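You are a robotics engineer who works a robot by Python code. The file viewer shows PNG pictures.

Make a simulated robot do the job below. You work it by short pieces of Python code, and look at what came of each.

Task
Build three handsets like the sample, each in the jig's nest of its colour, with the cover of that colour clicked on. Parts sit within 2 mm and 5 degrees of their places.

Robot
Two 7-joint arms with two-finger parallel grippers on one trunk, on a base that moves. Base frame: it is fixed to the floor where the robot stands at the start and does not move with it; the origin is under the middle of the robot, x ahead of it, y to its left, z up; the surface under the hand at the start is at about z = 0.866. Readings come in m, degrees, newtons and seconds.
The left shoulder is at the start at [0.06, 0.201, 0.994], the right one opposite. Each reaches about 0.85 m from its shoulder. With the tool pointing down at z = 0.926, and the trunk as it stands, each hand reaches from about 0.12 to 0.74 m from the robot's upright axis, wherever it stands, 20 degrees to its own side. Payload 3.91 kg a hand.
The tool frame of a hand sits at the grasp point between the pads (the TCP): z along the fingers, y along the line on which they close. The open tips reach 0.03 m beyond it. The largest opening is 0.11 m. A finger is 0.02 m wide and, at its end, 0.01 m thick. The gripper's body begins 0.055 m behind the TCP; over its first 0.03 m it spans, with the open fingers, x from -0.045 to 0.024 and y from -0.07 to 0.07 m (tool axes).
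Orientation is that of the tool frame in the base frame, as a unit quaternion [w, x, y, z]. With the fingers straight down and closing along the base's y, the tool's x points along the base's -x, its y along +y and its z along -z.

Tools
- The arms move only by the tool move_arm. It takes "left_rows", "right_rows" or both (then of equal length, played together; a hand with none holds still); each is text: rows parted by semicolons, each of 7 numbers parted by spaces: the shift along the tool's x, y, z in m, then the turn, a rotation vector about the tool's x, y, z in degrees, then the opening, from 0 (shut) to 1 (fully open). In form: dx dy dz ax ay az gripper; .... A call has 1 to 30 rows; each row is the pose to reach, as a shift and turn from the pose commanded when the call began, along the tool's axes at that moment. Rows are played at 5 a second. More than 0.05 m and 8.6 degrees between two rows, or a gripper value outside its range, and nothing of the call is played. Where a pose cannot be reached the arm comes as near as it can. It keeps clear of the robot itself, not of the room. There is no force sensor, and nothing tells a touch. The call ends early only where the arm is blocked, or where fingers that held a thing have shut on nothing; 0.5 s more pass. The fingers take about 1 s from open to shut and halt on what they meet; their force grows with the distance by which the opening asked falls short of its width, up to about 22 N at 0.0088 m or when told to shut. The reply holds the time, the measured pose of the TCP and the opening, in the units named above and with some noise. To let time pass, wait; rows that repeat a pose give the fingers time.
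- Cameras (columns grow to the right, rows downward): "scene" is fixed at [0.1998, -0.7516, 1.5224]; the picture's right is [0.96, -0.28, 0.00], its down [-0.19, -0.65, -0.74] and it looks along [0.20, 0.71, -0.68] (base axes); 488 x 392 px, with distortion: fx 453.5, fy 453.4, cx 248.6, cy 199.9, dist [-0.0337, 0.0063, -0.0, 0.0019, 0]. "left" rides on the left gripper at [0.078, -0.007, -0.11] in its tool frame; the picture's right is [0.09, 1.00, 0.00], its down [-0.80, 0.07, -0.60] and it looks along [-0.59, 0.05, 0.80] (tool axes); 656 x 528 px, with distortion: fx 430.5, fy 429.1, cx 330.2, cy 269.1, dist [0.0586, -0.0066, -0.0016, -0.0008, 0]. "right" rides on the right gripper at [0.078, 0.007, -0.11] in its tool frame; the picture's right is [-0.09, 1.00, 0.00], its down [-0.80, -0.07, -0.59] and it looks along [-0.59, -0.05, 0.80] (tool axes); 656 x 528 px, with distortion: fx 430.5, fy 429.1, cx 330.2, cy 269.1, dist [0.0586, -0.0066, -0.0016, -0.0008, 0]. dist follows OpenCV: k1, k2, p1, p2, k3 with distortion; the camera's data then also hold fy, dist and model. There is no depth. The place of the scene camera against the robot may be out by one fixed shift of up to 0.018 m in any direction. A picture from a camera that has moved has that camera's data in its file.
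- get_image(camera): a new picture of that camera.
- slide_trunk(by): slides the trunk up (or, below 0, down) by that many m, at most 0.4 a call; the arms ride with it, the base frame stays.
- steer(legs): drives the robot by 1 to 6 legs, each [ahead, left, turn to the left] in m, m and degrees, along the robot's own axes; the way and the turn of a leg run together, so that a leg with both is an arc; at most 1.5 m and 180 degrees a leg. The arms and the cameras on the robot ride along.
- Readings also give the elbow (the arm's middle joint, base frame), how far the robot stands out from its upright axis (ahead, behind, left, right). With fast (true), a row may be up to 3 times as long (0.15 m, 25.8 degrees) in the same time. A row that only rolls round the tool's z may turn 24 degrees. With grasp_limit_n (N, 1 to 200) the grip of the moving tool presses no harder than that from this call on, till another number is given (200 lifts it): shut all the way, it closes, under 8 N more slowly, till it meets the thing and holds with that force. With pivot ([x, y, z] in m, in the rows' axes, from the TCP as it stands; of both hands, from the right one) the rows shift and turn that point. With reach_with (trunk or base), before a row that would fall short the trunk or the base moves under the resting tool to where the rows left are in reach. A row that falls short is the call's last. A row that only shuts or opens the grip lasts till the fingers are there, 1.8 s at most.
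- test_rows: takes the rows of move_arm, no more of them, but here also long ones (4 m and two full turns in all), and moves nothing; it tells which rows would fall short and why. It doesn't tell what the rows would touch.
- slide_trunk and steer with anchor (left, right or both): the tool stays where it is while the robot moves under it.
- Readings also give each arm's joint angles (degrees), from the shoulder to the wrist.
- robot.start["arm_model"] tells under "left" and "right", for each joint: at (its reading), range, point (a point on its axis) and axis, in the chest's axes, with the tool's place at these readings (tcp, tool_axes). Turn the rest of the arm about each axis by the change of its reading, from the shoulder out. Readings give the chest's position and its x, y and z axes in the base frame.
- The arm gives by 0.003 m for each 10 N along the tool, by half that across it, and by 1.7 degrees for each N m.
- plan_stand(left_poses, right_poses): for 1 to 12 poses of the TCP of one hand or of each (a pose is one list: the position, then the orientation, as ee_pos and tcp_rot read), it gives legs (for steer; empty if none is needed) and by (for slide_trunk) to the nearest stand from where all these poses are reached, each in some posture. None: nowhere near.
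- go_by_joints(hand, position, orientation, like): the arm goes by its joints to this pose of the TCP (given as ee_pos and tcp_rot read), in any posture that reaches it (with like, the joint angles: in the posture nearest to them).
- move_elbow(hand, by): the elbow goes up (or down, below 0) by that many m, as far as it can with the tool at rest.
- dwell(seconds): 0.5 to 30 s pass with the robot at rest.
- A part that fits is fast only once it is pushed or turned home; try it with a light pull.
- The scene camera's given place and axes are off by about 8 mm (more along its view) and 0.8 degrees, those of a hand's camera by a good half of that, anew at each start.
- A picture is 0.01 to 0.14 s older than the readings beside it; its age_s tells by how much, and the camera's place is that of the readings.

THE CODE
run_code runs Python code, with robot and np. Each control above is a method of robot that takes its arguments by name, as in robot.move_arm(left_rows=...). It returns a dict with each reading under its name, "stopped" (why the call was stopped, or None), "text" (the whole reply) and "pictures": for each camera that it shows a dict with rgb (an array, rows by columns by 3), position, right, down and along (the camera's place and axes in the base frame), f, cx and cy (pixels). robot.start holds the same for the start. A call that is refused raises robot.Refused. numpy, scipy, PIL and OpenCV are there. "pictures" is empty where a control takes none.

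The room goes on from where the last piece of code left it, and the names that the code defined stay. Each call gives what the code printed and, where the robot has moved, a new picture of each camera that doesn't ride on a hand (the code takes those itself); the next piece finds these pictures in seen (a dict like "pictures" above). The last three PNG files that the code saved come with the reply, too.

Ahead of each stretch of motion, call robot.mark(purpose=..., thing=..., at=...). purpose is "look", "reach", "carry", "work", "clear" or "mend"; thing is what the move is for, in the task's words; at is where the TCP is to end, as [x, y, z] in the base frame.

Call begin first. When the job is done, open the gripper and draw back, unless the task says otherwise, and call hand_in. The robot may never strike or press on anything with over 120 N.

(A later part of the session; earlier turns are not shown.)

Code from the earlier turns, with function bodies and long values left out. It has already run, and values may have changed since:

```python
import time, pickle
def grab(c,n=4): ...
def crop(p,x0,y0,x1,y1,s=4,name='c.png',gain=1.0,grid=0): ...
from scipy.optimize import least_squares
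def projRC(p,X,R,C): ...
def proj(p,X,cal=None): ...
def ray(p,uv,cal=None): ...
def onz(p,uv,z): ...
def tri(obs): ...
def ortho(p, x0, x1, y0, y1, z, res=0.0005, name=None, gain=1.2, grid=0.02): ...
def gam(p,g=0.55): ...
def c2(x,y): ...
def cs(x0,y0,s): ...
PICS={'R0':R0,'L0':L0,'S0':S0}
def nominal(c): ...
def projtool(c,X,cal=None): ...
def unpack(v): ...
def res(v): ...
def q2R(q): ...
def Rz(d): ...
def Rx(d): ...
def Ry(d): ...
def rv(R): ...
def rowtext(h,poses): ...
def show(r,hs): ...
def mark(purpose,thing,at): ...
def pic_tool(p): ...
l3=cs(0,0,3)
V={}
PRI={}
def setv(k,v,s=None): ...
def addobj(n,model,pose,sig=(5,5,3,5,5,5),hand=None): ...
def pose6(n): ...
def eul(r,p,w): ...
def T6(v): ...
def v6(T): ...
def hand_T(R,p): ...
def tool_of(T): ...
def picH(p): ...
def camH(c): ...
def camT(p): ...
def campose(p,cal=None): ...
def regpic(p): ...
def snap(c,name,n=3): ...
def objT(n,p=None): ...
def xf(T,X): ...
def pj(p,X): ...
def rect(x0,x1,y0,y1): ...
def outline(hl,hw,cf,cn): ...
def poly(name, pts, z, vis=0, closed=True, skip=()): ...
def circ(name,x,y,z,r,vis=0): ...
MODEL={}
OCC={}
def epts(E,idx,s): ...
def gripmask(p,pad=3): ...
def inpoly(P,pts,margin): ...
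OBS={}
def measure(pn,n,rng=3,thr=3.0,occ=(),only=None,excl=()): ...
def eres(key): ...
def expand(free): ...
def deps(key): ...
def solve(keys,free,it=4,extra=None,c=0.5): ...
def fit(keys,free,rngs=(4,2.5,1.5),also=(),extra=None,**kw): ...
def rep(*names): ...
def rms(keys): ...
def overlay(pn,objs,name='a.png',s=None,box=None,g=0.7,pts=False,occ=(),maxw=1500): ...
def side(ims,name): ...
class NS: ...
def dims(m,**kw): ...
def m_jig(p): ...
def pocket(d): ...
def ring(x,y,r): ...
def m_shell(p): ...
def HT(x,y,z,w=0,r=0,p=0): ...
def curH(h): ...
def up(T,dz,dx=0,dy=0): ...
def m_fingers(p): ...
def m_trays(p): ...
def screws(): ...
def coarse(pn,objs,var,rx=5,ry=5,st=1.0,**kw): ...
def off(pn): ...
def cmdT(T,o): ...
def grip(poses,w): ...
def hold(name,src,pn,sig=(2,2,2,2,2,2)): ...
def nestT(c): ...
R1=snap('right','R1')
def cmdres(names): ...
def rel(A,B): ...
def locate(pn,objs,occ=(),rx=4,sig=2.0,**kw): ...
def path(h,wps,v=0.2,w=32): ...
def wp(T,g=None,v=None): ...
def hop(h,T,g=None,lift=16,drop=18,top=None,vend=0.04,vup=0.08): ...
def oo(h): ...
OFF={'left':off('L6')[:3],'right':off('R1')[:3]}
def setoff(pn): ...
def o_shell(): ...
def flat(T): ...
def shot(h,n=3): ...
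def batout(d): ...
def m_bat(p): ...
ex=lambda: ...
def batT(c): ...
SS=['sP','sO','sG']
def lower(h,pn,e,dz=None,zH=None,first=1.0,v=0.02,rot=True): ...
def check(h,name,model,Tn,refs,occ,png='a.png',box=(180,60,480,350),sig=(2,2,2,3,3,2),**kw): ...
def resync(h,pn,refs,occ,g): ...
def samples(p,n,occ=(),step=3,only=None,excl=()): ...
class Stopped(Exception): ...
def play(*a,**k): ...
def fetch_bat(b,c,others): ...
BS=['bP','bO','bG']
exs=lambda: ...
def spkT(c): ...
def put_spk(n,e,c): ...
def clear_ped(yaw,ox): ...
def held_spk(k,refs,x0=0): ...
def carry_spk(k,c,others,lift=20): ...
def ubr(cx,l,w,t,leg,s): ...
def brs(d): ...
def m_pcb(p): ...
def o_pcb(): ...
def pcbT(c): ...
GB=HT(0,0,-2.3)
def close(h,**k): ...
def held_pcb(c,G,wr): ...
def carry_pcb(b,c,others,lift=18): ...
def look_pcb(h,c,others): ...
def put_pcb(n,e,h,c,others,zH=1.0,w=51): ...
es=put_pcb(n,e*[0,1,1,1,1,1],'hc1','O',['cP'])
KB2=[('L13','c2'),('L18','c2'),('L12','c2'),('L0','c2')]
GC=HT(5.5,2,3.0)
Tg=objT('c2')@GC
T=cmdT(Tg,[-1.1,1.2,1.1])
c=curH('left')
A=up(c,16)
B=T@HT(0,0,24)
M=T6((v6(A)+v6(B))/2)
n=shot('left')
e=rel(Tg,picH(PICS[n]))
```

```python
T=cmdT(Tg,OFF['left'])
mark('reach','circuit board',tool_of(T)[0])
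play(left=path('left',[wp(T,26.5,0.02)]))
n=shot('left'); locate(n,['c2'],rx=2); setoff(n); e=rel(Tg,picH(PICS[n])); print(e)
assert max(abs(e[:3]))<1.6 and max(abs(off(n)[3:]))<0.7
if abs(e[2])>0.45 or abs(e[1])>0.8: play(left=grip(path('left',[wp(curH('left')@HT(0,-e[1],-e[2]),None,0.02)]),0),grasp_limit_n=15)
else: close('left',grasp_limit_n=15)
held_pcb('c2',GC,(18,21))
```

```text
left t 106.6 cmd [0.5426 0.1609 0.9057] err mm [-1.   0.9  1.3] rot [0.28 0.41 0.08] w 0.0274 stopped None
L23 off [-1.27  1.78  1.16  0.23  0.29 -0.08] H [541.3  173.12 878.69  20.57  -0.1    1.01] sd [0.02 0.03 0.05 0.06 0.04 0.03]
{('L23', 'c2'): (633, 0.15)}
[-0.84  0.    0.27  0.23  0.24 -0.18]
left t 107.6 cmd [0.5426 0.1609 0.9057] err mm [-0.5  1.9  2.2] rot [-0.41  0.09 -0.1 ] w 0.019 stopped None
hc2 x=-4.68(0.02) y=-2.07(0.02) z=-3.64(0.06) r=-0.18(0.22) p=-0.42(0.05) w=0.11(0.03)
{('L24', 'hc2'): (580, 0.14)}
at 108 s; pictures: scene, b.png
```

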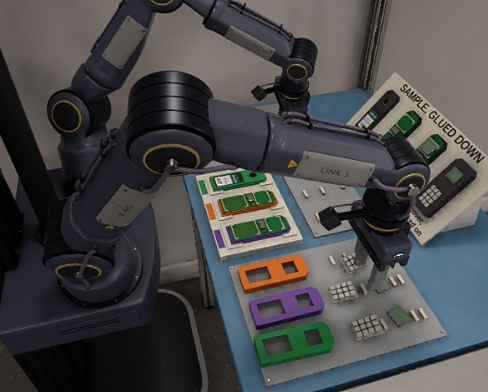

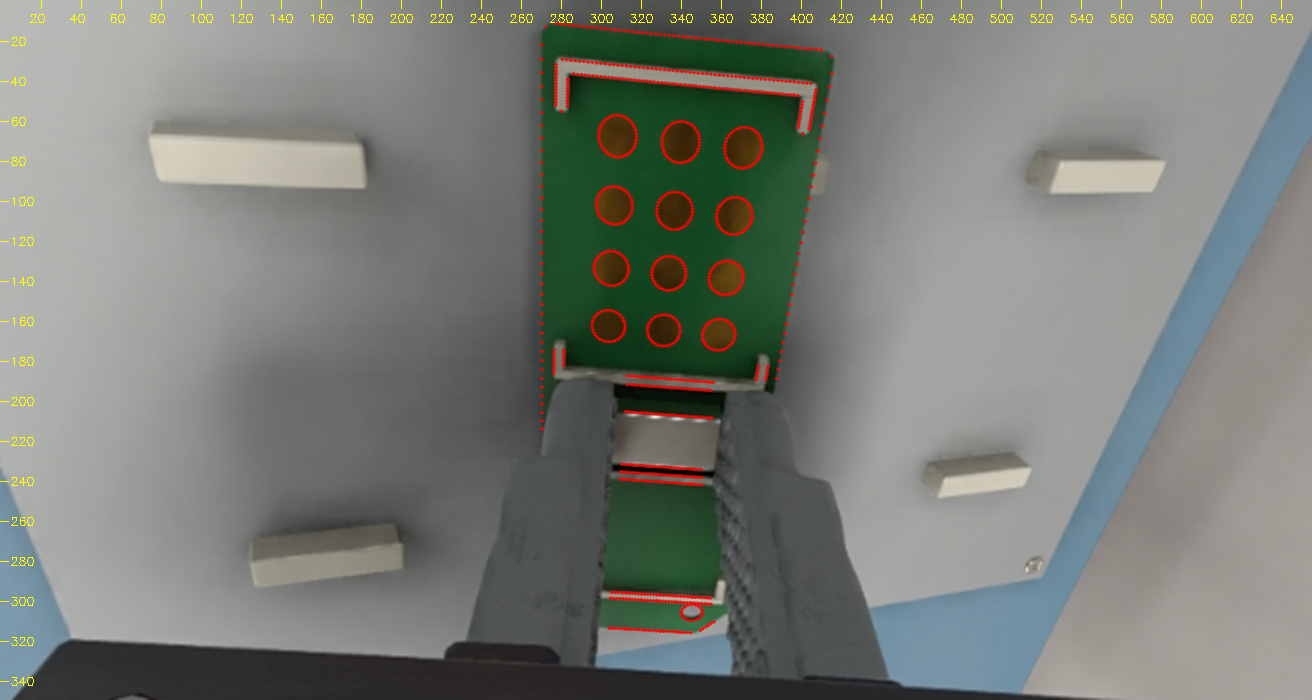

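```python
n,e=carry_pcb('c2','G',['cP','cO'],lift=24); print(e)
```

```text
left t 110.3 cmd [0.3832 0.0023 0.9275] err mm [-1.   2.5  1.6] rot [ 0.11  0.34 -0.16] w 0.019 stopped None
L25 off [-0.75  1.49  1.46  0.09  0.14 -0.25] H [382.47   3.78 898.98   0.09   0.14  -0.09] sd [0.02 0.02 0.05 0.03 0.03 0.01]
{('L25', 'J'): (278, 0.22), ('L25', 'sP'): (16, 0.18), ('L25', 'sO'): (43, 0.76), ('L25', 'sG'): (74, 0.25), ('L25', 'cO'): (680, 0.15)}
hc2 x=-4.69(0.02) y=-2.10(0.02) z=-3.59(0.06) r=-0.09(0.22) p=-0.36(0.06) w=0.10(0.03)
at pins [ 0.22  0.55 11.44 -0.01 -0.22 -0.26]
[ 0.22  0.69 11.32 -0.01 -0.22 -0.26]
at 110 s; pictures: scene, a.png
```

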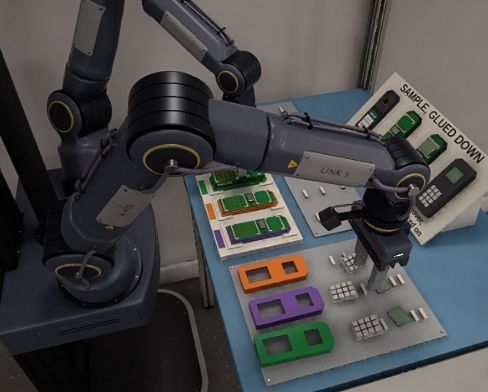

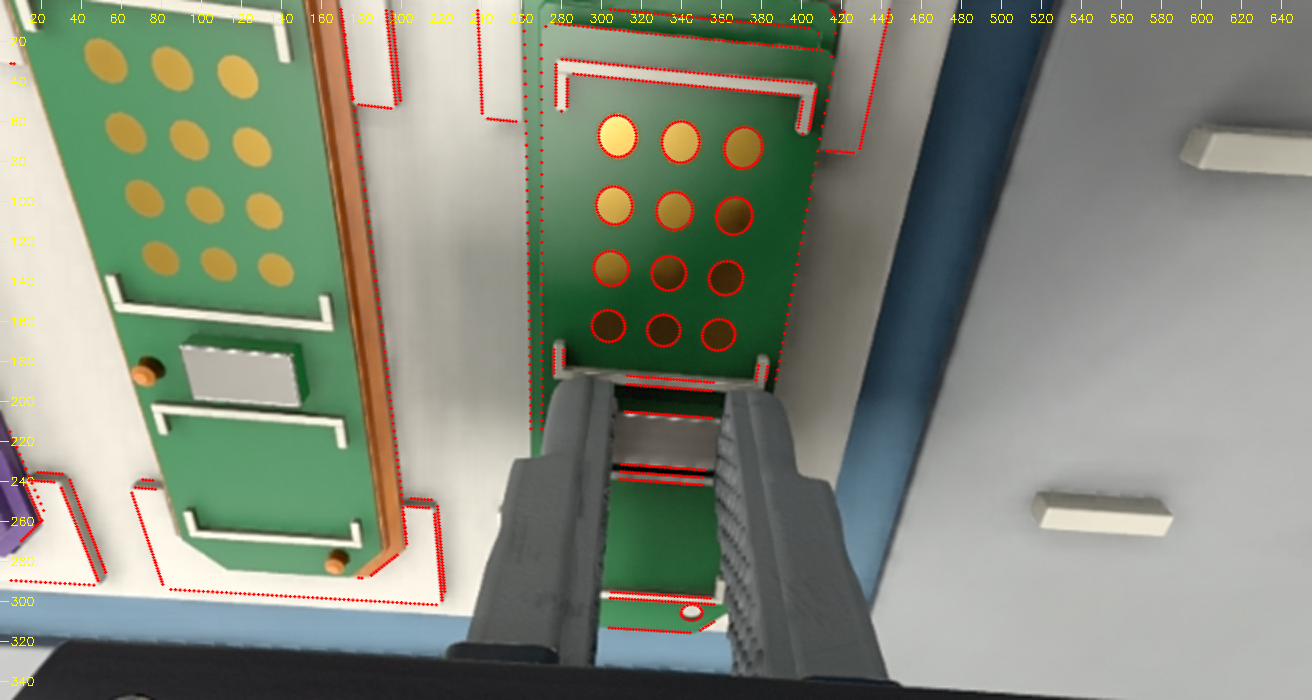

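```python
ps,T=lower('left',n,e,dz=e[2]-7.2,first=2); play(left=ps)
n,e=look_pcb('hc2','G',['cP','cO']); print(e); assert max(abs(e[:2]))<0.7 and abs(e[5])<0.4
es=put_pcb(n,e,'hc2','G',['cP','cO'],zH=6.8,w=28)
R27=PICS['R27']; locate('R27',['TR'],rx=0)
ortho(gam(R27,.8),0.44,0.62,-0.47,-0.22,0.869,0.00016,'a.png',1.2,0.01);
```

```text
left t 111.6 cmd [0.383  0.0016 0.9234] err mm [-0.7  1.1  2.3] rot [ 0.11  0.34 -0.16] w 0.019 stopped None
L26 off [-0.56  1.36  1.72  0.16  0.12 -0.26] H [382.44   2.96 895.12   0.16   0.12  -0.1 ] sd [0.02 0.02 0.05 0.03 0.02 0.01]
{('L26', 'J'): (285, 0.22), ('L26', 'sP'): (12, 0.32), ('L26', 'sO'): (46, 0.87), ('L26', 'sG'): (82, 0.29), ('L26', 'cO'): (700, 0.16)}
at pins [ 0.18 -0.26  7.59  0.05 -0.22 -0.25]
[ 0.18 -0.12  7.48  0.05 -0.22 -0.25]
left t 113.0 cmd [0.3829 0.0017 0.9176] err mm [-0.7  1.3  2.4] rot [ 0.11  0.34 -0.27] w 0.0282 stopped None
L27 off [-0.93  1.36  1.95  0.09  0.16 -0.23] H [381.93   3.05 889.51   0.09   0.16  -0.08] sd [0.02 0.02 0.05 0.03 0.03 0.01]
{('L27', 'J'): (278, 0.2), ('L27', 'sP'): (3, 0.39), ('L27', 'sO'): (44, 0.73), ('L27', 'sG'): (110, 0.15), ('L27', 'cO'): (725, 0.15)}
seat error cG [-0.06  0.12 -0.1   0.09 -0.1   0.11]
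{('L27', 'cG'): (633, 0.18)}
R27 off [ 0.87 -0.58 -0.58  0.21  0.03  0.29] H [ 512.87 -345.58  914.42    0.21    0.03    0.29] sd [0.16 0.11 0.07 0.04 0.05 0.03]
{('R27', 'TR'): (142, 0.11)}
at 113 s; pictures: scene, c.png, a.png
```

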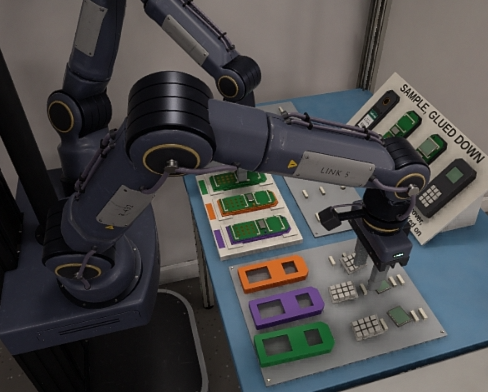

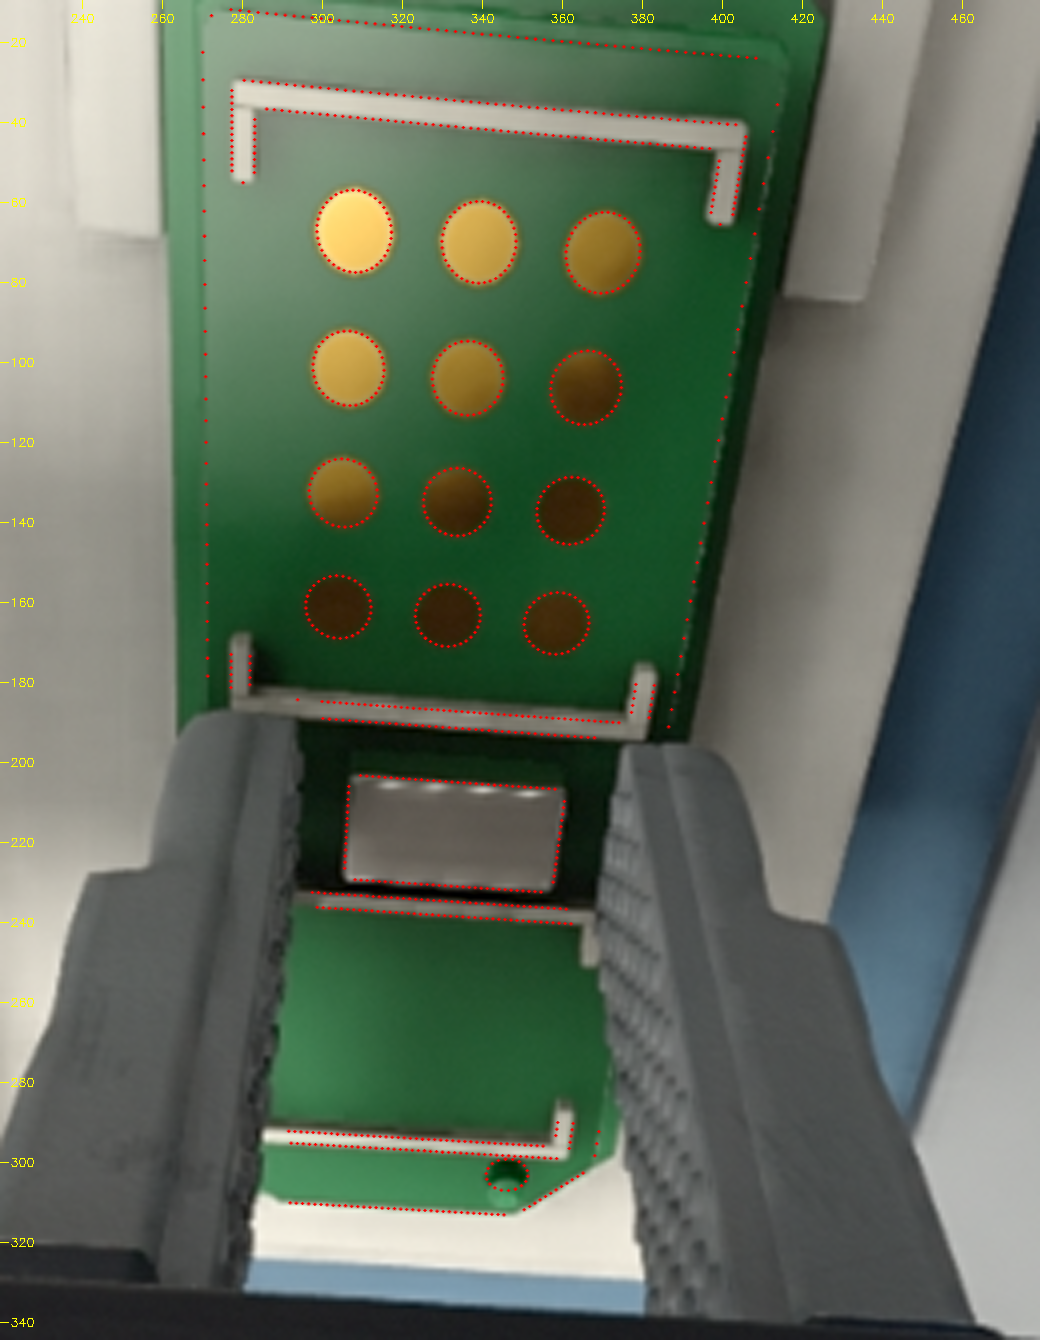

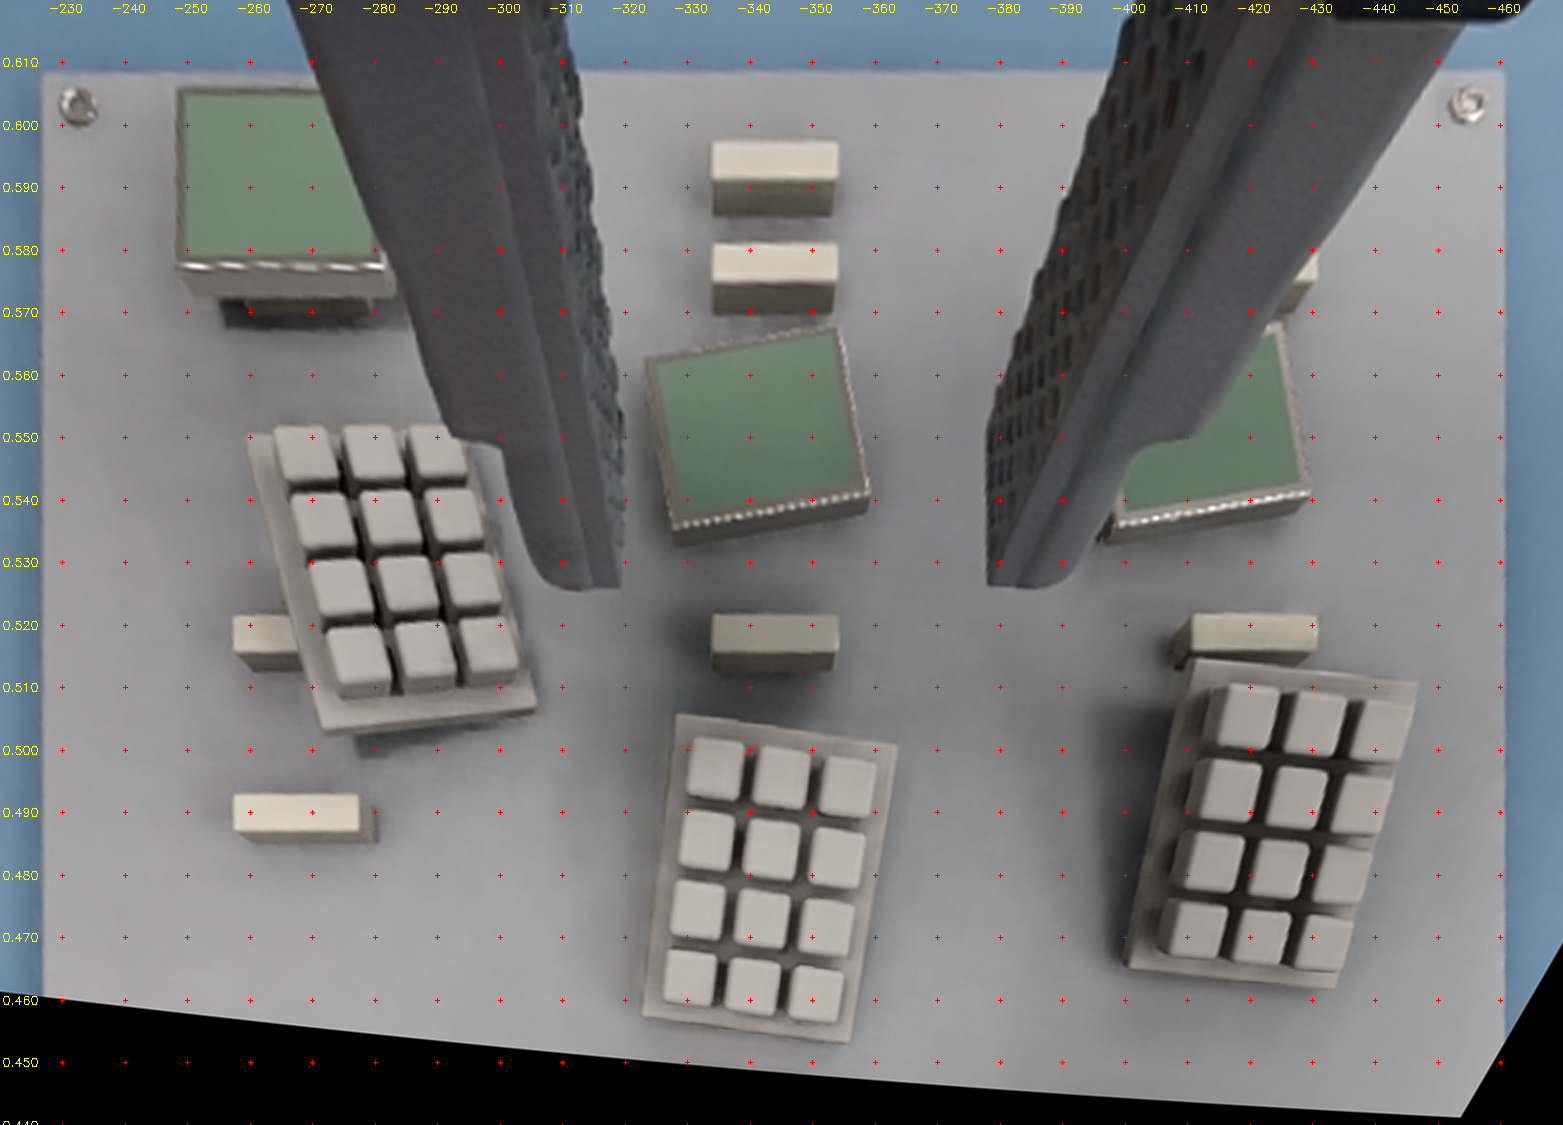

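```python
dims('dsp',hl=(13.8,1),hw=(15.8,1),t=(4.5,1),sl=(12.6,1),sw=(14.6,1),sx=(0,.5),dz=(0.1,.1))
def m_dsp(p):
    d=NS('dsp'); o=rect(-d.hl,d.hl,-d.hw,d.hw); return poly('t',o,0,-1)+poly('b',o,-d.t,1)+poly('s',rect(d.sx-d.sl,d.sx+d.sl,-d.sw,d.sw),d.dz)
MODEL['dsp']=m_dsp; OCC['dsp']=lambda:(lambda d:[(rect(-d.hl,d.hl,-d.hw,d.hw),z,[]) for z in (0,-d.t)])(NS('dsp'))
dims('rest',hl=(3,.5),hw=(10,.5),t=(8.5,1))
MODEL['rest']=lambda p:(lambda d: poly('t',rect(-d.hl,d.hl,-d.hw,d.hw),0)+poly('b',rect(-d.hl,d.hl,-d.hw,d.hw),-d.t,1))(NS('rest'))
OCC['rest']=lambda:(lambda d:[(rect(-d.hl,d.hl,-d.hw,d.hw),z,[]) for z in (0,-3,-6)])(NS('rest'))
# keypad: origin at the centre of the key tops
dims('key',hl=(22.8,1),hw=(16.8,1),h=(5,2),t=(1.6,1),kl=(4,.5),kw=(3.8,.5),px=(10.2,.03),py=(9.8,.03))
def keyrects(d,m=0): return [rect((i-1.5)*d.px-d.kl-m,(i-1.5)*d.px+d.kl+m,(j-1)*d.py-d.kw-m,(j-1)*d.py+d.kw+m) for i in range(4) for j in range(3)]
def m_key(p):
    d=NS('key'); o=rect(-d.hl,d.hl,-d.hw,d.hw); return poly('t',o,-d.h,-1)+poly('b',o,-d.h-d.t,1)+sum([poly('k',r,0) for r in keyrects(d)],[])
MODEL['key']=m_key
OCC['key']=lambda:(lambda d:[(rect(-1.5*d.px-d.kl,1.5*d.px+d.kl,-d.py-d.kw,d.py+d.kw),0,[])]+[(rect(-d.hl,d.hl,-d.hw,d.hw),z,[]) for z in (-d.h,-d.h-d.t)])(NS('key'))
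loc=np.array([(-15.3,-9.8,0),(-15.3,9.8,0),(15.3,-9.8,0),(15.3,9.8,0)])
U={'y3':([(287,243),(445,248),(324,492),(474,496)],[(673,556),(769,557),(680,705),(775,707)]),'y2':([(889,123),(1048,129),(886,386),(1034,394)],[(1054,485),(1153,489),(1045,638),(1140,642)]),'y1':([(1277,502),(1419,477),(1318,672),(1446,660)],[(1301,697),(1393,690),(1326,805),(1415,801)])}
for k,(a,b) in U.items():
    a=np.array([l3(*x) for x in a]); b=np.array([l3(*x) for x in b])
    s=least_squares(lambda v:np.r_[(pj(R27,xf(T6(v),loc))-a).ravel(),(pj(R1,xf(T6(v),loc))-b).ravel()],[500,-340,878,0,0,0]); print(k,s.x.round(1),abs(s.fun).max()); addobj(k,'key',s.x,(3,3,3,5,5,5))
sg=(3,3,3,.1,.1,5)
addobj('d1','dsp',(584,-268.5,878.3,0,0,0),sg); addobj('d2','dsp',(551.3,-341,869.5,0,0,10),sg); addobj('d3','dsp',(551.5,-411.5,869.5,0,0,10),sg)
sg=(3,3,3,.1,.1,.1); RS={'r1n':(489,-269.5),'r1f':(517,-269.5),'r2f':(517,-344),'r3f':(517,-418.5),'r2a':(574.7,-344),'r2b':(590.5,-344),'r3a':(574.7,-418.5),'r3b':(590.5,-418.5)}
for k,(x,y) in RS.items(): addobj(k,'rest',(x,y,873.8,0,0,0),sg)
DS=['d1','d2','d3']; YS=['y1','y2','y3']; RT=DS+YS+list(RS)
KR=[(p,o) for p in ('R27','R1') for o in RT]
fit(KR,RT,(2.5,1.5),occ=RT,thr=2)
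KR+=[('R0',o) for o in DS+list(RS)]+[('R2','y1'),('R2','d1'),('R2','r1f'),('R2','r1n'),('R23','d1'),('R27','TR'),('R1','TR')]
fit(KR,RT+['dsp','key','rest','R27'],(2,1.5,1.2,1.0),occ=RT,thr=2); rep(*RT,'dsp','key','rest'); print(off('R27'))
overlay('R27',RT,'a.png',4,box=[70,0,540,320],occ=RT); overlay('R1',RT,'b.png',5,occ=RT); overlay('R2',['y1','d1'],'c.png',6,box=[0,170,180,360]);
```

```text
y3 [ 482.7 -419.4  882.7    0.5  -20.4   -5.9] 0.7146718969425478
y2 [ 475.7 -342.2  880.2    3.7  -16.3   -7.7] 0.21151910767110849
y1 [ 525.7 -287.   880.7   20.5   -0.8   14.2] 0.7400831086091557
d1 x=580.49(0.08) y=-269.91(0.05) z=881.16(0.14) r=-0.02(0.10) p=0.03(0.09) w=-0.07(0.21)
d2 x=550.50(0.18) y=-341.04(0.04) z=870.43(0.28) r=-0.01(0.10) p=-0.01(0.10) w=10.05(0.18)
d3 x=550.84(0.20) y=-410.84(0.10) z=870.05(0.28) r=0.01(0.10) p=-0.02(0.10) w=9.60(0.23)
y1 x=525.81(0.02) y=-287.15(0.02) z=880.74(0.03) r=20.36(0.09) p=-0.10(0.10) w=14.74(0.05)
y2 x=475.84(0.05) y=-342.26(0.02) z=880.44(0.12) r=2.57(0.33) p=-13.85(0.24) w=-7.86(0.04)
y3 x=482.84(0.07) y=-419.48(0.05) z=882.46(0.14) r=2.59(0.19) p=-19.64(0.17) w=-6.12(0.06)
r1n x=488.92(0.03) y=-268.79(0.03) z=872.83(0.06) r=0.01(0.10) p=-0.01(0.10) w=0.01(0.09)
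r1f x=519.07(0.06) y=-266.73(0.07) z=868.19(0.11) r=-0.00(0.10) p=0.02(0.10) w=-0.00(0.10)
r2f x=517.05(0.18) y=-343.81(0.06) z=872.81(0.33) r=0.01(0.10) p=-0.02(0.10) w=-0.01(0.10)
r3f x=517.71(0.24) y=-419.33(0.20) z=871.85(0.45) r=-0.00(0.10) p=0.00(0.10) w=-0.01(0.10)
r2a x=575.24(0.54) y=-343.77(0.08) z=872.67(0.66) r=-0.01(0.10) p=-0.02(0.10) w=0.01(0.10)
r2b x=591.38(0.68) y=-343.75(0.08) z=872.49(0.76) r=-0.00(0.10) p=-0.00(0.10) w=0.00(0.10)
r3a x=575.32(1.41) y=-419.00(0.43) z=872.56(1.61) r=-0.01(0.10) p=0.00(0.10) w=0.00(0.10)
r3b x=591.27(1.37) y=-418.94(0.38) z=872.68(1.48) r=0.00(0.10) p=-0.00(0.10) w=-0.00(0.10)
dsp hl=14.36(0.09) hw=16.06(0.04) t=3.91(0.21) sl=12.66(0.04) sw=14.95(0.04) sx=0.29(0.08) dz=-0.01(0.09)
key hl=23.04(0.03) hw=16.94(0.04) h=5.17(0.11) t=0.90(0.15) kl=4.06(0.01) kw=3.81(0.01) px=10.18(0.01) py=9.77(0.01)
rest hl=2.91(0.01) hw=9.81(0.02) t=7.39(0.05)
[ 1.02183 -0.54776 -0.76079  0.20982  0.01909  0.31128]
at 113 s; pictures: a.png, b.png, c.png
```

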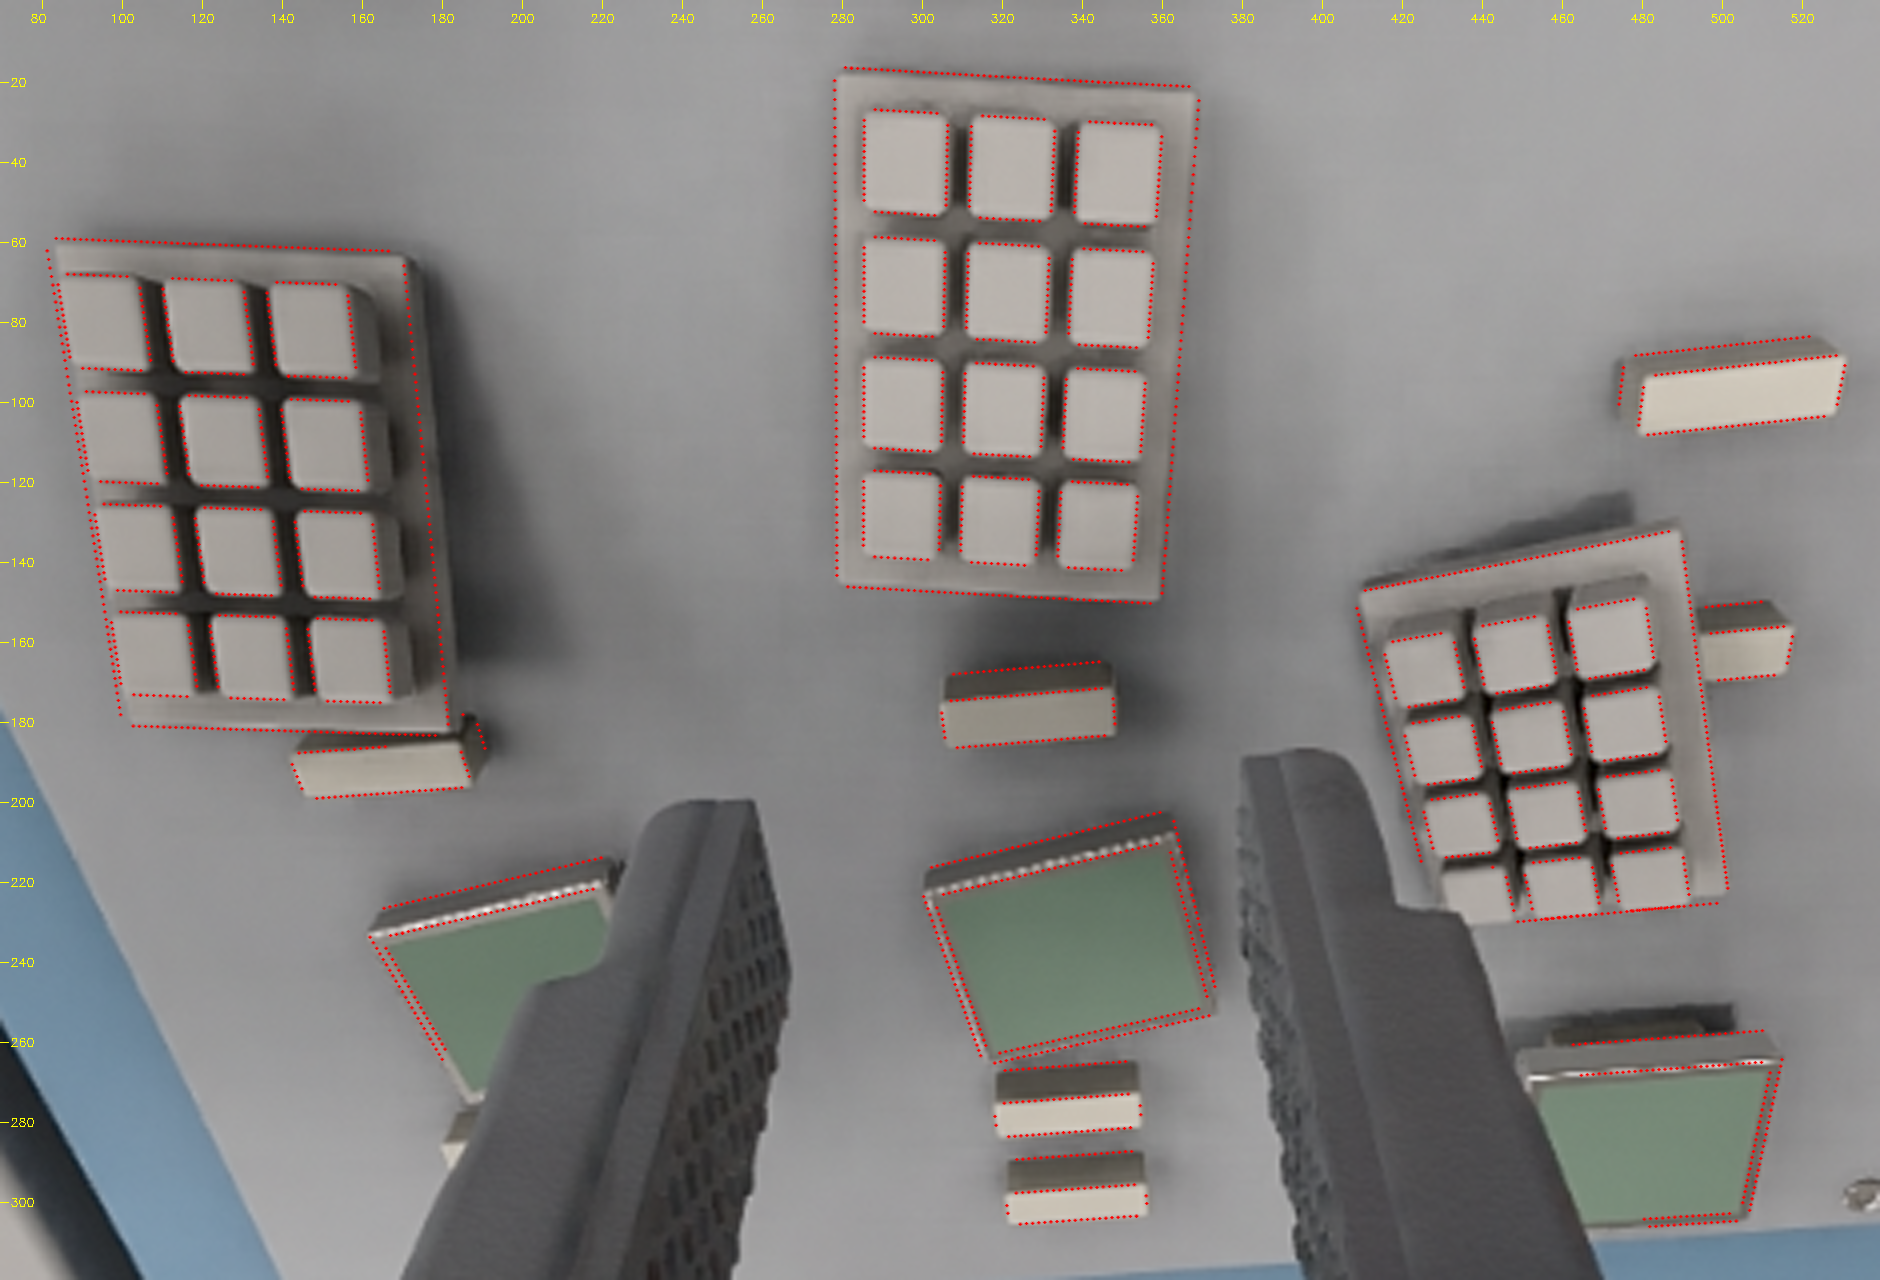

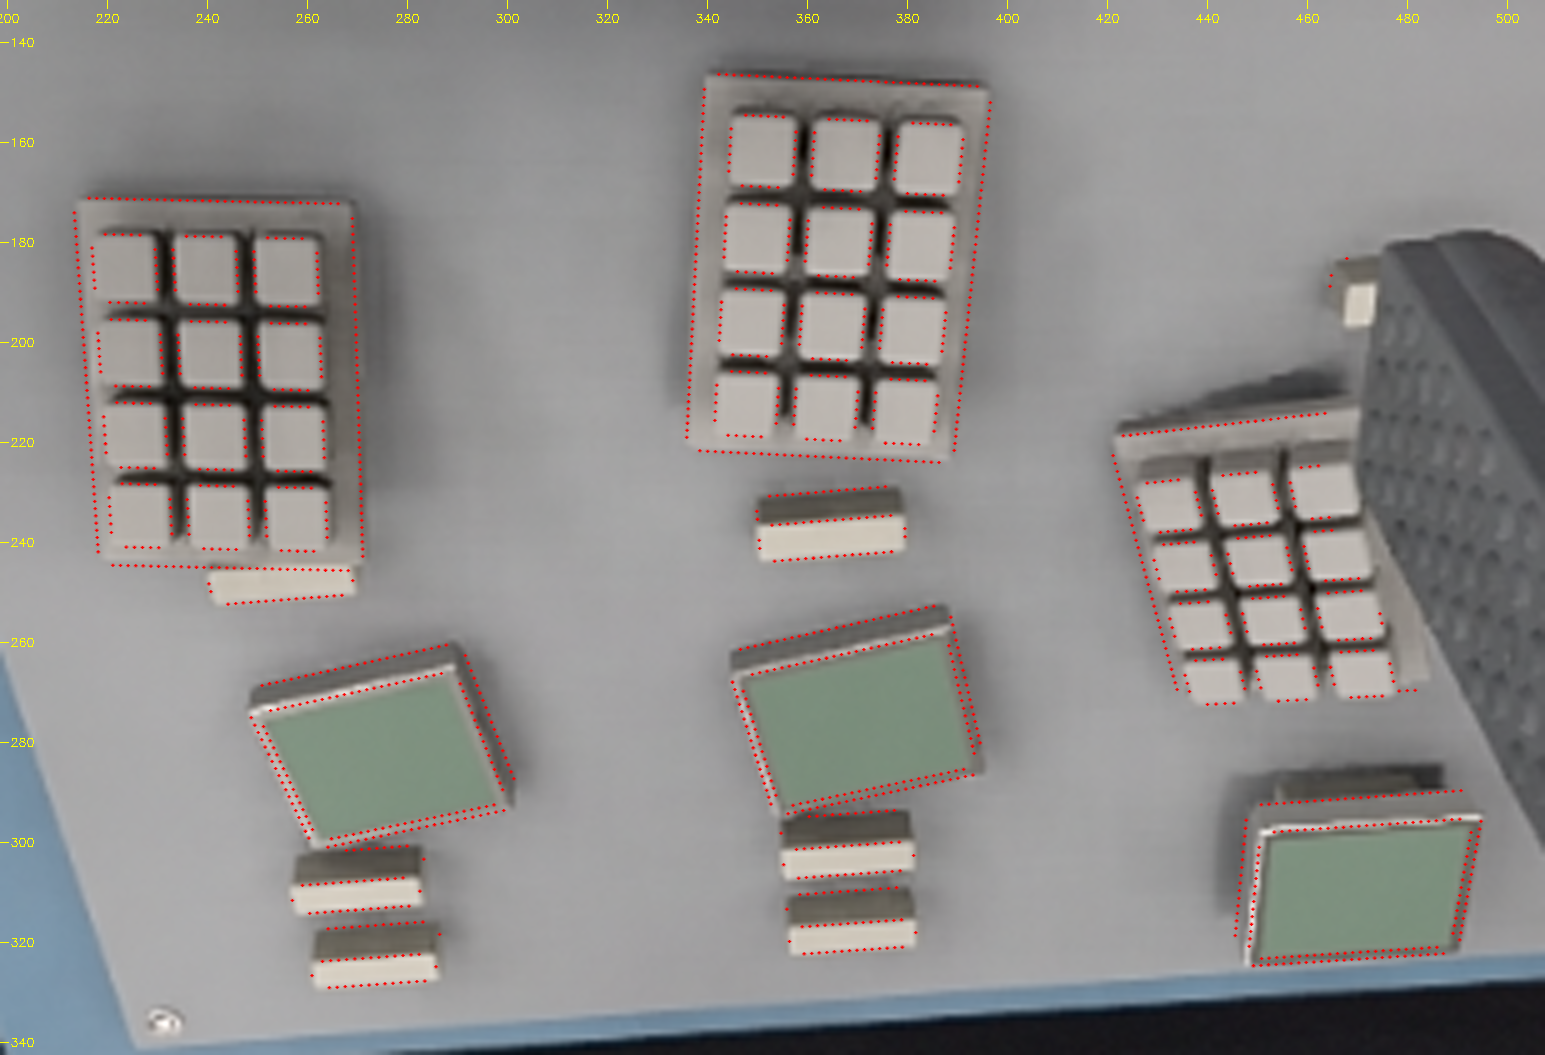

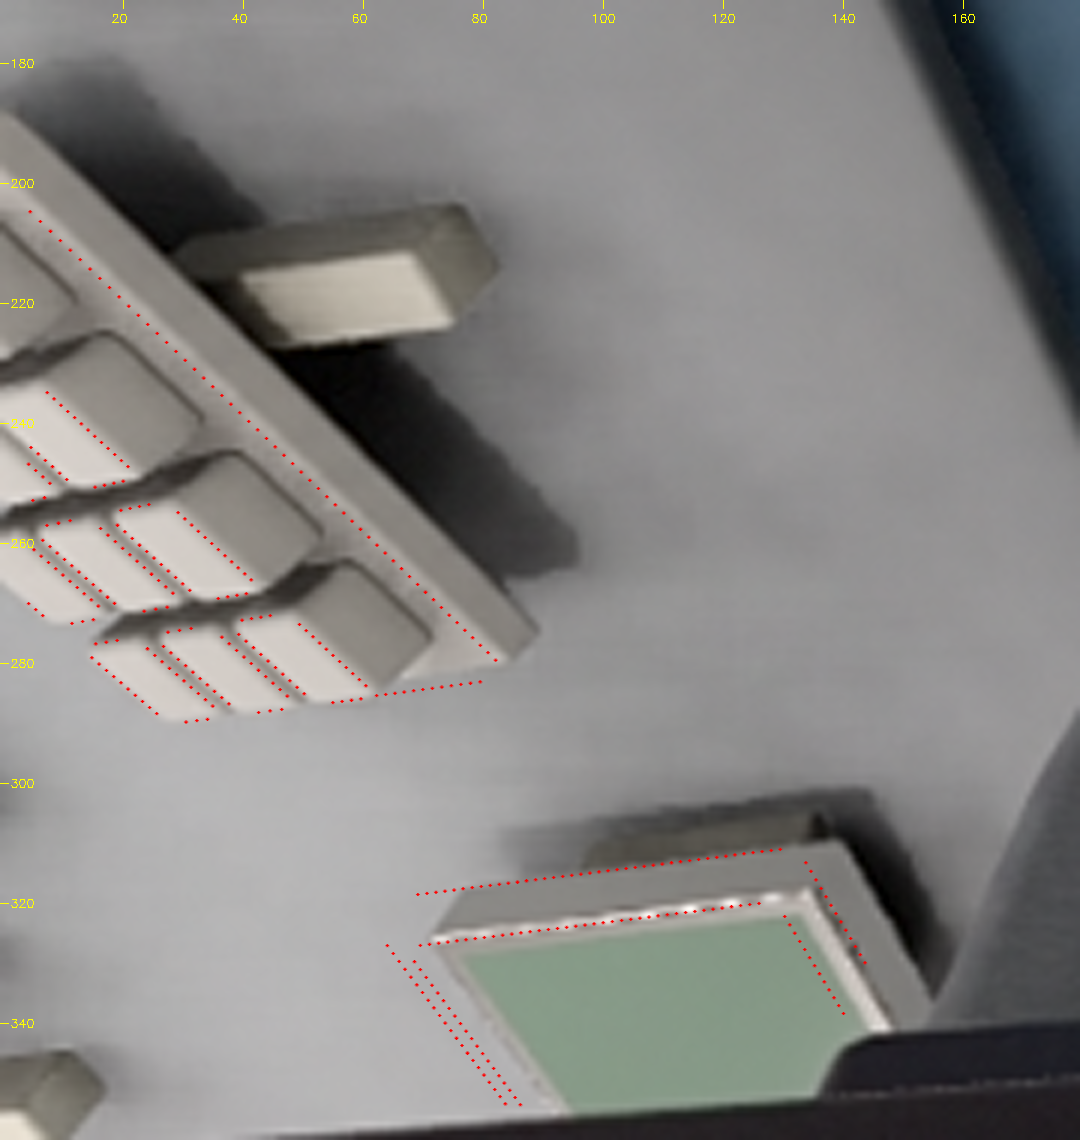

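```python
def m_trays(p):
    d=NS('trays'); return poly('l',rect(d.l0,d.l1,d.l2,d.l3),d.z,-1)+poly('m',rect(d.m0,d.m1,d.m2,d.m3),d.z,-1)+poly('r',rect(d.r0,d.r1,d.r2,d.r3),d.z,-1)
MODEL['trays']=m_trays
addobj('d1','dsp',(583.3,-268.7,877.8,0,0,0),(3,3,3,.1,.1,5)); addobj('r1f','rest',(517,-268.8,872.8,0,0,0),(3,3,3,.1,.1,.1))
dims('key',h=(5.8,1),t=(2.6,1)); dims('dsp',hl=(14,.5),hw=(16,.5),t=(5,1),sl=(12.7,.5),sw=(14.7,.5),sx=(0,.05))
exr=lambda: np.r_[[(V[k+'.z']-V['r2f.z'])/.05 for k in RS],(V['d1.z']-V['dsp.t']-V['r2f.z'])/.15,(V['d2.z']-V['d3.z'])/.05,(V['d1.z']-V['d2.z']-8)/.3]
fit(KR,RT+['dsp','key','rest','R27'],(2,1.5,1.2),occ=RT,thr=2,extra=exr)
early=set(['L0','L1','L2','L3','L4','L5','L6','L7','L8','L9','L10','L11','L12','R0','R1','R2','S0'])
static={'J','TR','F','c1','c2','c3','b1','b2','b3','k1','k2','k3','pd1','pd3',*RT}
later=['R7','R11','R15','R16','R19','R23','R27','L13','L18','L22']
measure('L22','TR',2); measure('R27','F',1.5,thr=1.5)
ALL=[k for k in OBS if (k[0] in early and not k[1].startswith('pin') and k[1] not in('sP',)) or (k[0] in later and k[1] in static)]
PN=sorted({k[0] for k in ALL if k[0][0]!='S' and k[0]!='L9'}); FREEN=[k for k in PN if k in early and k not in('L5','L11')]
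for k in ('pd1','pd3'): PRI[k+'.z']=(873.7,1)
for h in ['left','right']:
    for a in 'xyz': PRI['o_%s.%s'%(h,a)]=(0,1.5)
Vold=dict(V)
FREE=['cal_left','cal_right','cal_scene','J','jig','shell','shP','shG','shO','trays','fingers','scr','o_left','o_right','b1','b2','b3','bat','sO','sG','hP','hO','hG','c1','c2','c3','pcb','k1','k2','k3','pd1','pd3','ped','spk','dsp','key','rest']+RT+PN
ex=lambda: np.r_[screws(),(V['fingers.xn']+V['fingers.xf'])/0.05,cmdres(FREEN),[(V[k+'.z']-V['J.z']+V['shell.bz'])/0.3 for k in ('sO','sG')],exr()]
t0=time.time(); fit(ALL,FREE,(1.5,1.2,1.0),extra=ex); print(time.time()-t0)
rep('cal_left','cal_right','fingers','J','jig','trays','shell','pcb','spk','k1','k2','pd1','c1','c2','b1','shG',*RT,'dsp','key','rest'); print(off('R27'))
overlay('R27',RT,'a.png',4,box=[70,0,540,320],occ=RT); overlay('R2',['y1','d1','r1f'],'c.png',6,box=[0,170,180,360]);
```

```text
15.165247201919556
cal_left x=-1.12(0.05) y=0.03(0.07) z=-2.21(0.08) r=0.06(0.02) p=0.06(0.02) w=0.19(0.02)
cal_right x=3.01(0.06) y=-1.35(0.09) z=-3.18(0.08) r=-0.28(0.03) p=0.08(0.02) w=0.27(0.02)
fingers xn=-9.77(0.03) xf=9.77(0.03) dw=0.69(0.02) z=0.00(0.01)
J x=377.74(0.14) y=-79.07(0.13) z=873.60(0.13) r=-0.02(0.02) p=0.04(0.02) w=-0.01(0.02)
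jig pitch=80.05(0.04) rl=39.96(0.03) rw=19.95(0.02) sx0=-87.38(0.07) sx1=-74.62(0.04) sw=24.95(0.03) h=3.30(0.02) il=62.66(0.03) iw=25.68(0.02) cf=9.03(0.04) ol=70.58(0.04) ow=32.81(0.02) e=41.21(0.02) dx=0.02(0.01)
trays l0=-79.99(3.00) l1=234.88(0.14) l2=145.40(0.09) l3=385.18(0.18) m0=104.95(0.24) m1=244.87(0.14) m2=-119.67(0.11) m3=119.85(0.09) r0=-79.00(3.00) r1=234.92(0.15) r2=-384.77(0.22) r3=-145.59(0.16) z=-8.92(0.12)
shell hl=59.08(0.04) hw=22.17(0.02) cf=7.98(0.05) cn=1.31(0.03) fl=61.90(0.04) fw=24.96(0.02) fcf=8.93(0.05) fcn=1.83(0.03) fz=-3.77(0.05) bz=-8.57(0.07) px0=-54.72(0.04) px1=10.62(0.02) pw=18.61(0.01) pc=7.01(0.03) pz=-5.91(0.03) sx=33.98(0.04) sr=9.57(0.02) sz=-5.87(0.05)
pcb hl=57.93(0.04) hw=21.50(0.02) cf=8.01(0.05) cn=0.99(0.07) t=1.83(0.04) dx=-28.97(0.03) px=10.20(0.01) py=9.82(0.01) dr=2.93(0.01) h=2.20(0.02) kx=-28.96(0.03) kl=23.47(0.02) kw=17.46(0.01) sx=31.07(0.03) sl=14.46(0.02) sw=16.47(0.02) wt=1.68(0.01) leg=4.97(0.02) h1x=52.05(0.06) h1y=11.94(0.04) h2x=8.05(0.04) h2y=-17.01(0.04) hr=2.34(0.02) c0=0.04(0.04) c1=11.09(0.04) c2=-7.99(0.02) c3=12.05(0.02) ch=5.67(0.03)
spk r=8.95(0.03) ri=7.00(0.02) t=4.79(0.09) dz=0.08(0.06) e=0.69(0.08)
k1 x=590.90(0.18) y=10.65(0.14) z=870.27(0.15) r=0.01(0.10) p=-0.00(0.10) w=-0.00(0.10)
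k2 x=597.99(0.22) y=-78.95(0.15) z=877.97(0.23) r=0.00(0.10) p=-0.00(0.10) w=0.00(0.10)
pd1 x=597.64(0.20) y=-4.08(0.15) z=872.98(0.18) r=-0.00(0.10) p=-0.01(0.10) w=-0.00(0.10)
c1 x=532.67(0.16) y=111.10(0.14) z=875.02(0.13) r=0.02(0.04) p=-0.00(0.03) w=0.00(0.03)
c2 x=536.98(0.17) y=172.15(0.15) z=874.74(0.13) r=20.37(0.05) p=-0.40(0.03) w=1.01(0.03)
b1 x=524.68(0.16) y=0.34(0.13) z=879.03(0.09) r=-0.05(0.08) p=0.02(0.07) w=-5.67(0.06)
shG x=374.06(0.15) y=189.46(0.15) z=882.19(0.14) r=0.03(0.03) p=0.01(0.03) w=-0.71(0.03)
d1 x=583.22(0.22) y=-269.24(0.18) z=878.66(0.21) r=0.01(0.09) p=0.04(0.09) w=0.00(0.18)
d2 x=550.67(0.25) y=-341.43(0.20) z=870.80(0.29) r=-0.02(0.10) p=-0.02(0.10) w=10.35(0.20)
d3 x=550.72(0.27) y=-411.15(0.25) z=870.80(0.29) r=-0.01(0.10) p=0.02(0.10) w=9.68(0.24)
y1 x=525.88(0.19) y=-287.51(0.18) z=880.61(0.18) r=20.32(0.09) p=-0.10(0.10) w=14.65(0.06)
y2 x=475.75(0.20) y=-342.59(0.20) z=880.56(0.22) r=1.02(0.23) p=-14.72(0.19) w=-7.98(0.05)
y3 x=482.64(0.22) y=-419.77(0.24) z=882.68(0.23) r=2.53(0.16) p=-19.79(0.14) w=-6.12(0.06)
r1n x=488.96(0.18) y=-269.13(0.18) z=872.79(0.18) r=0.01(0.10) p=-0.01(0.10) w=0.00(0.09)
r1f x=516.98(0.19) y=-269.07(0.18) z=872.79(0.19) r=-0.01(0.10) p=-0.00(0.10) w=0.00(0.10)
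r2f x=516.98(0.21) y=-344.20(0.21) z=872.81(0.19) r=0.01(0.10) p=-0.02(0.10) w=-0.01(0.10)
r3f x=517.11(0.23) y=-419.34(0.24) z=872.80(0.19) r=0.01(0.10) p=0.01(0.10) w=-0.01(0.10)
r2a x=575.02(0.23) y=-344.22(0.22) z=872.81(0.19) r=-0.01(0.10) p=-0.02(0.10) w=0.01(0.10)
r2b x=590.99(0.24) y=-344.21(0.22) z=872.80(0.19) r=0.00(0.10) p=-0.01(0.10) w=-0.00(0.10)
r3a x=575.03(0.26) y=-419.38(0.27) z=872.81(0.19) r=-0.01(0.10) p=0.00(0.10) w=0.00(0.10)
r3b x=591.06(0.27) y=-419.35(0.28) z=872.81(0.19) r=0.00(0.10) p=-0.00(0.10) w=-0.00(0.10)
dsp hl=13.91(0.06) hw=16.04(0.04) t=5.46(0.14) sl=12.68(0.04) sw=14.79(0.04) sx=0.02(0.04) dz=-0.17(0.07)
key hl=22.78(0.03) hw=16.77(0.03) h=6.35(0.09) t=3.65(0.12) kl=4.06(0.01) kw=3.80(0.01) px=10.17(0.01) py=9.76(0.01)
rest hl=2.89(0.01) hw=9.81(0.02) t=7.41(0.05)
[ 1.00362 -0.94336 -0.7346   0.20565  0.02416  0.26646]
at 113 s; pictures: a.png, c.png
```

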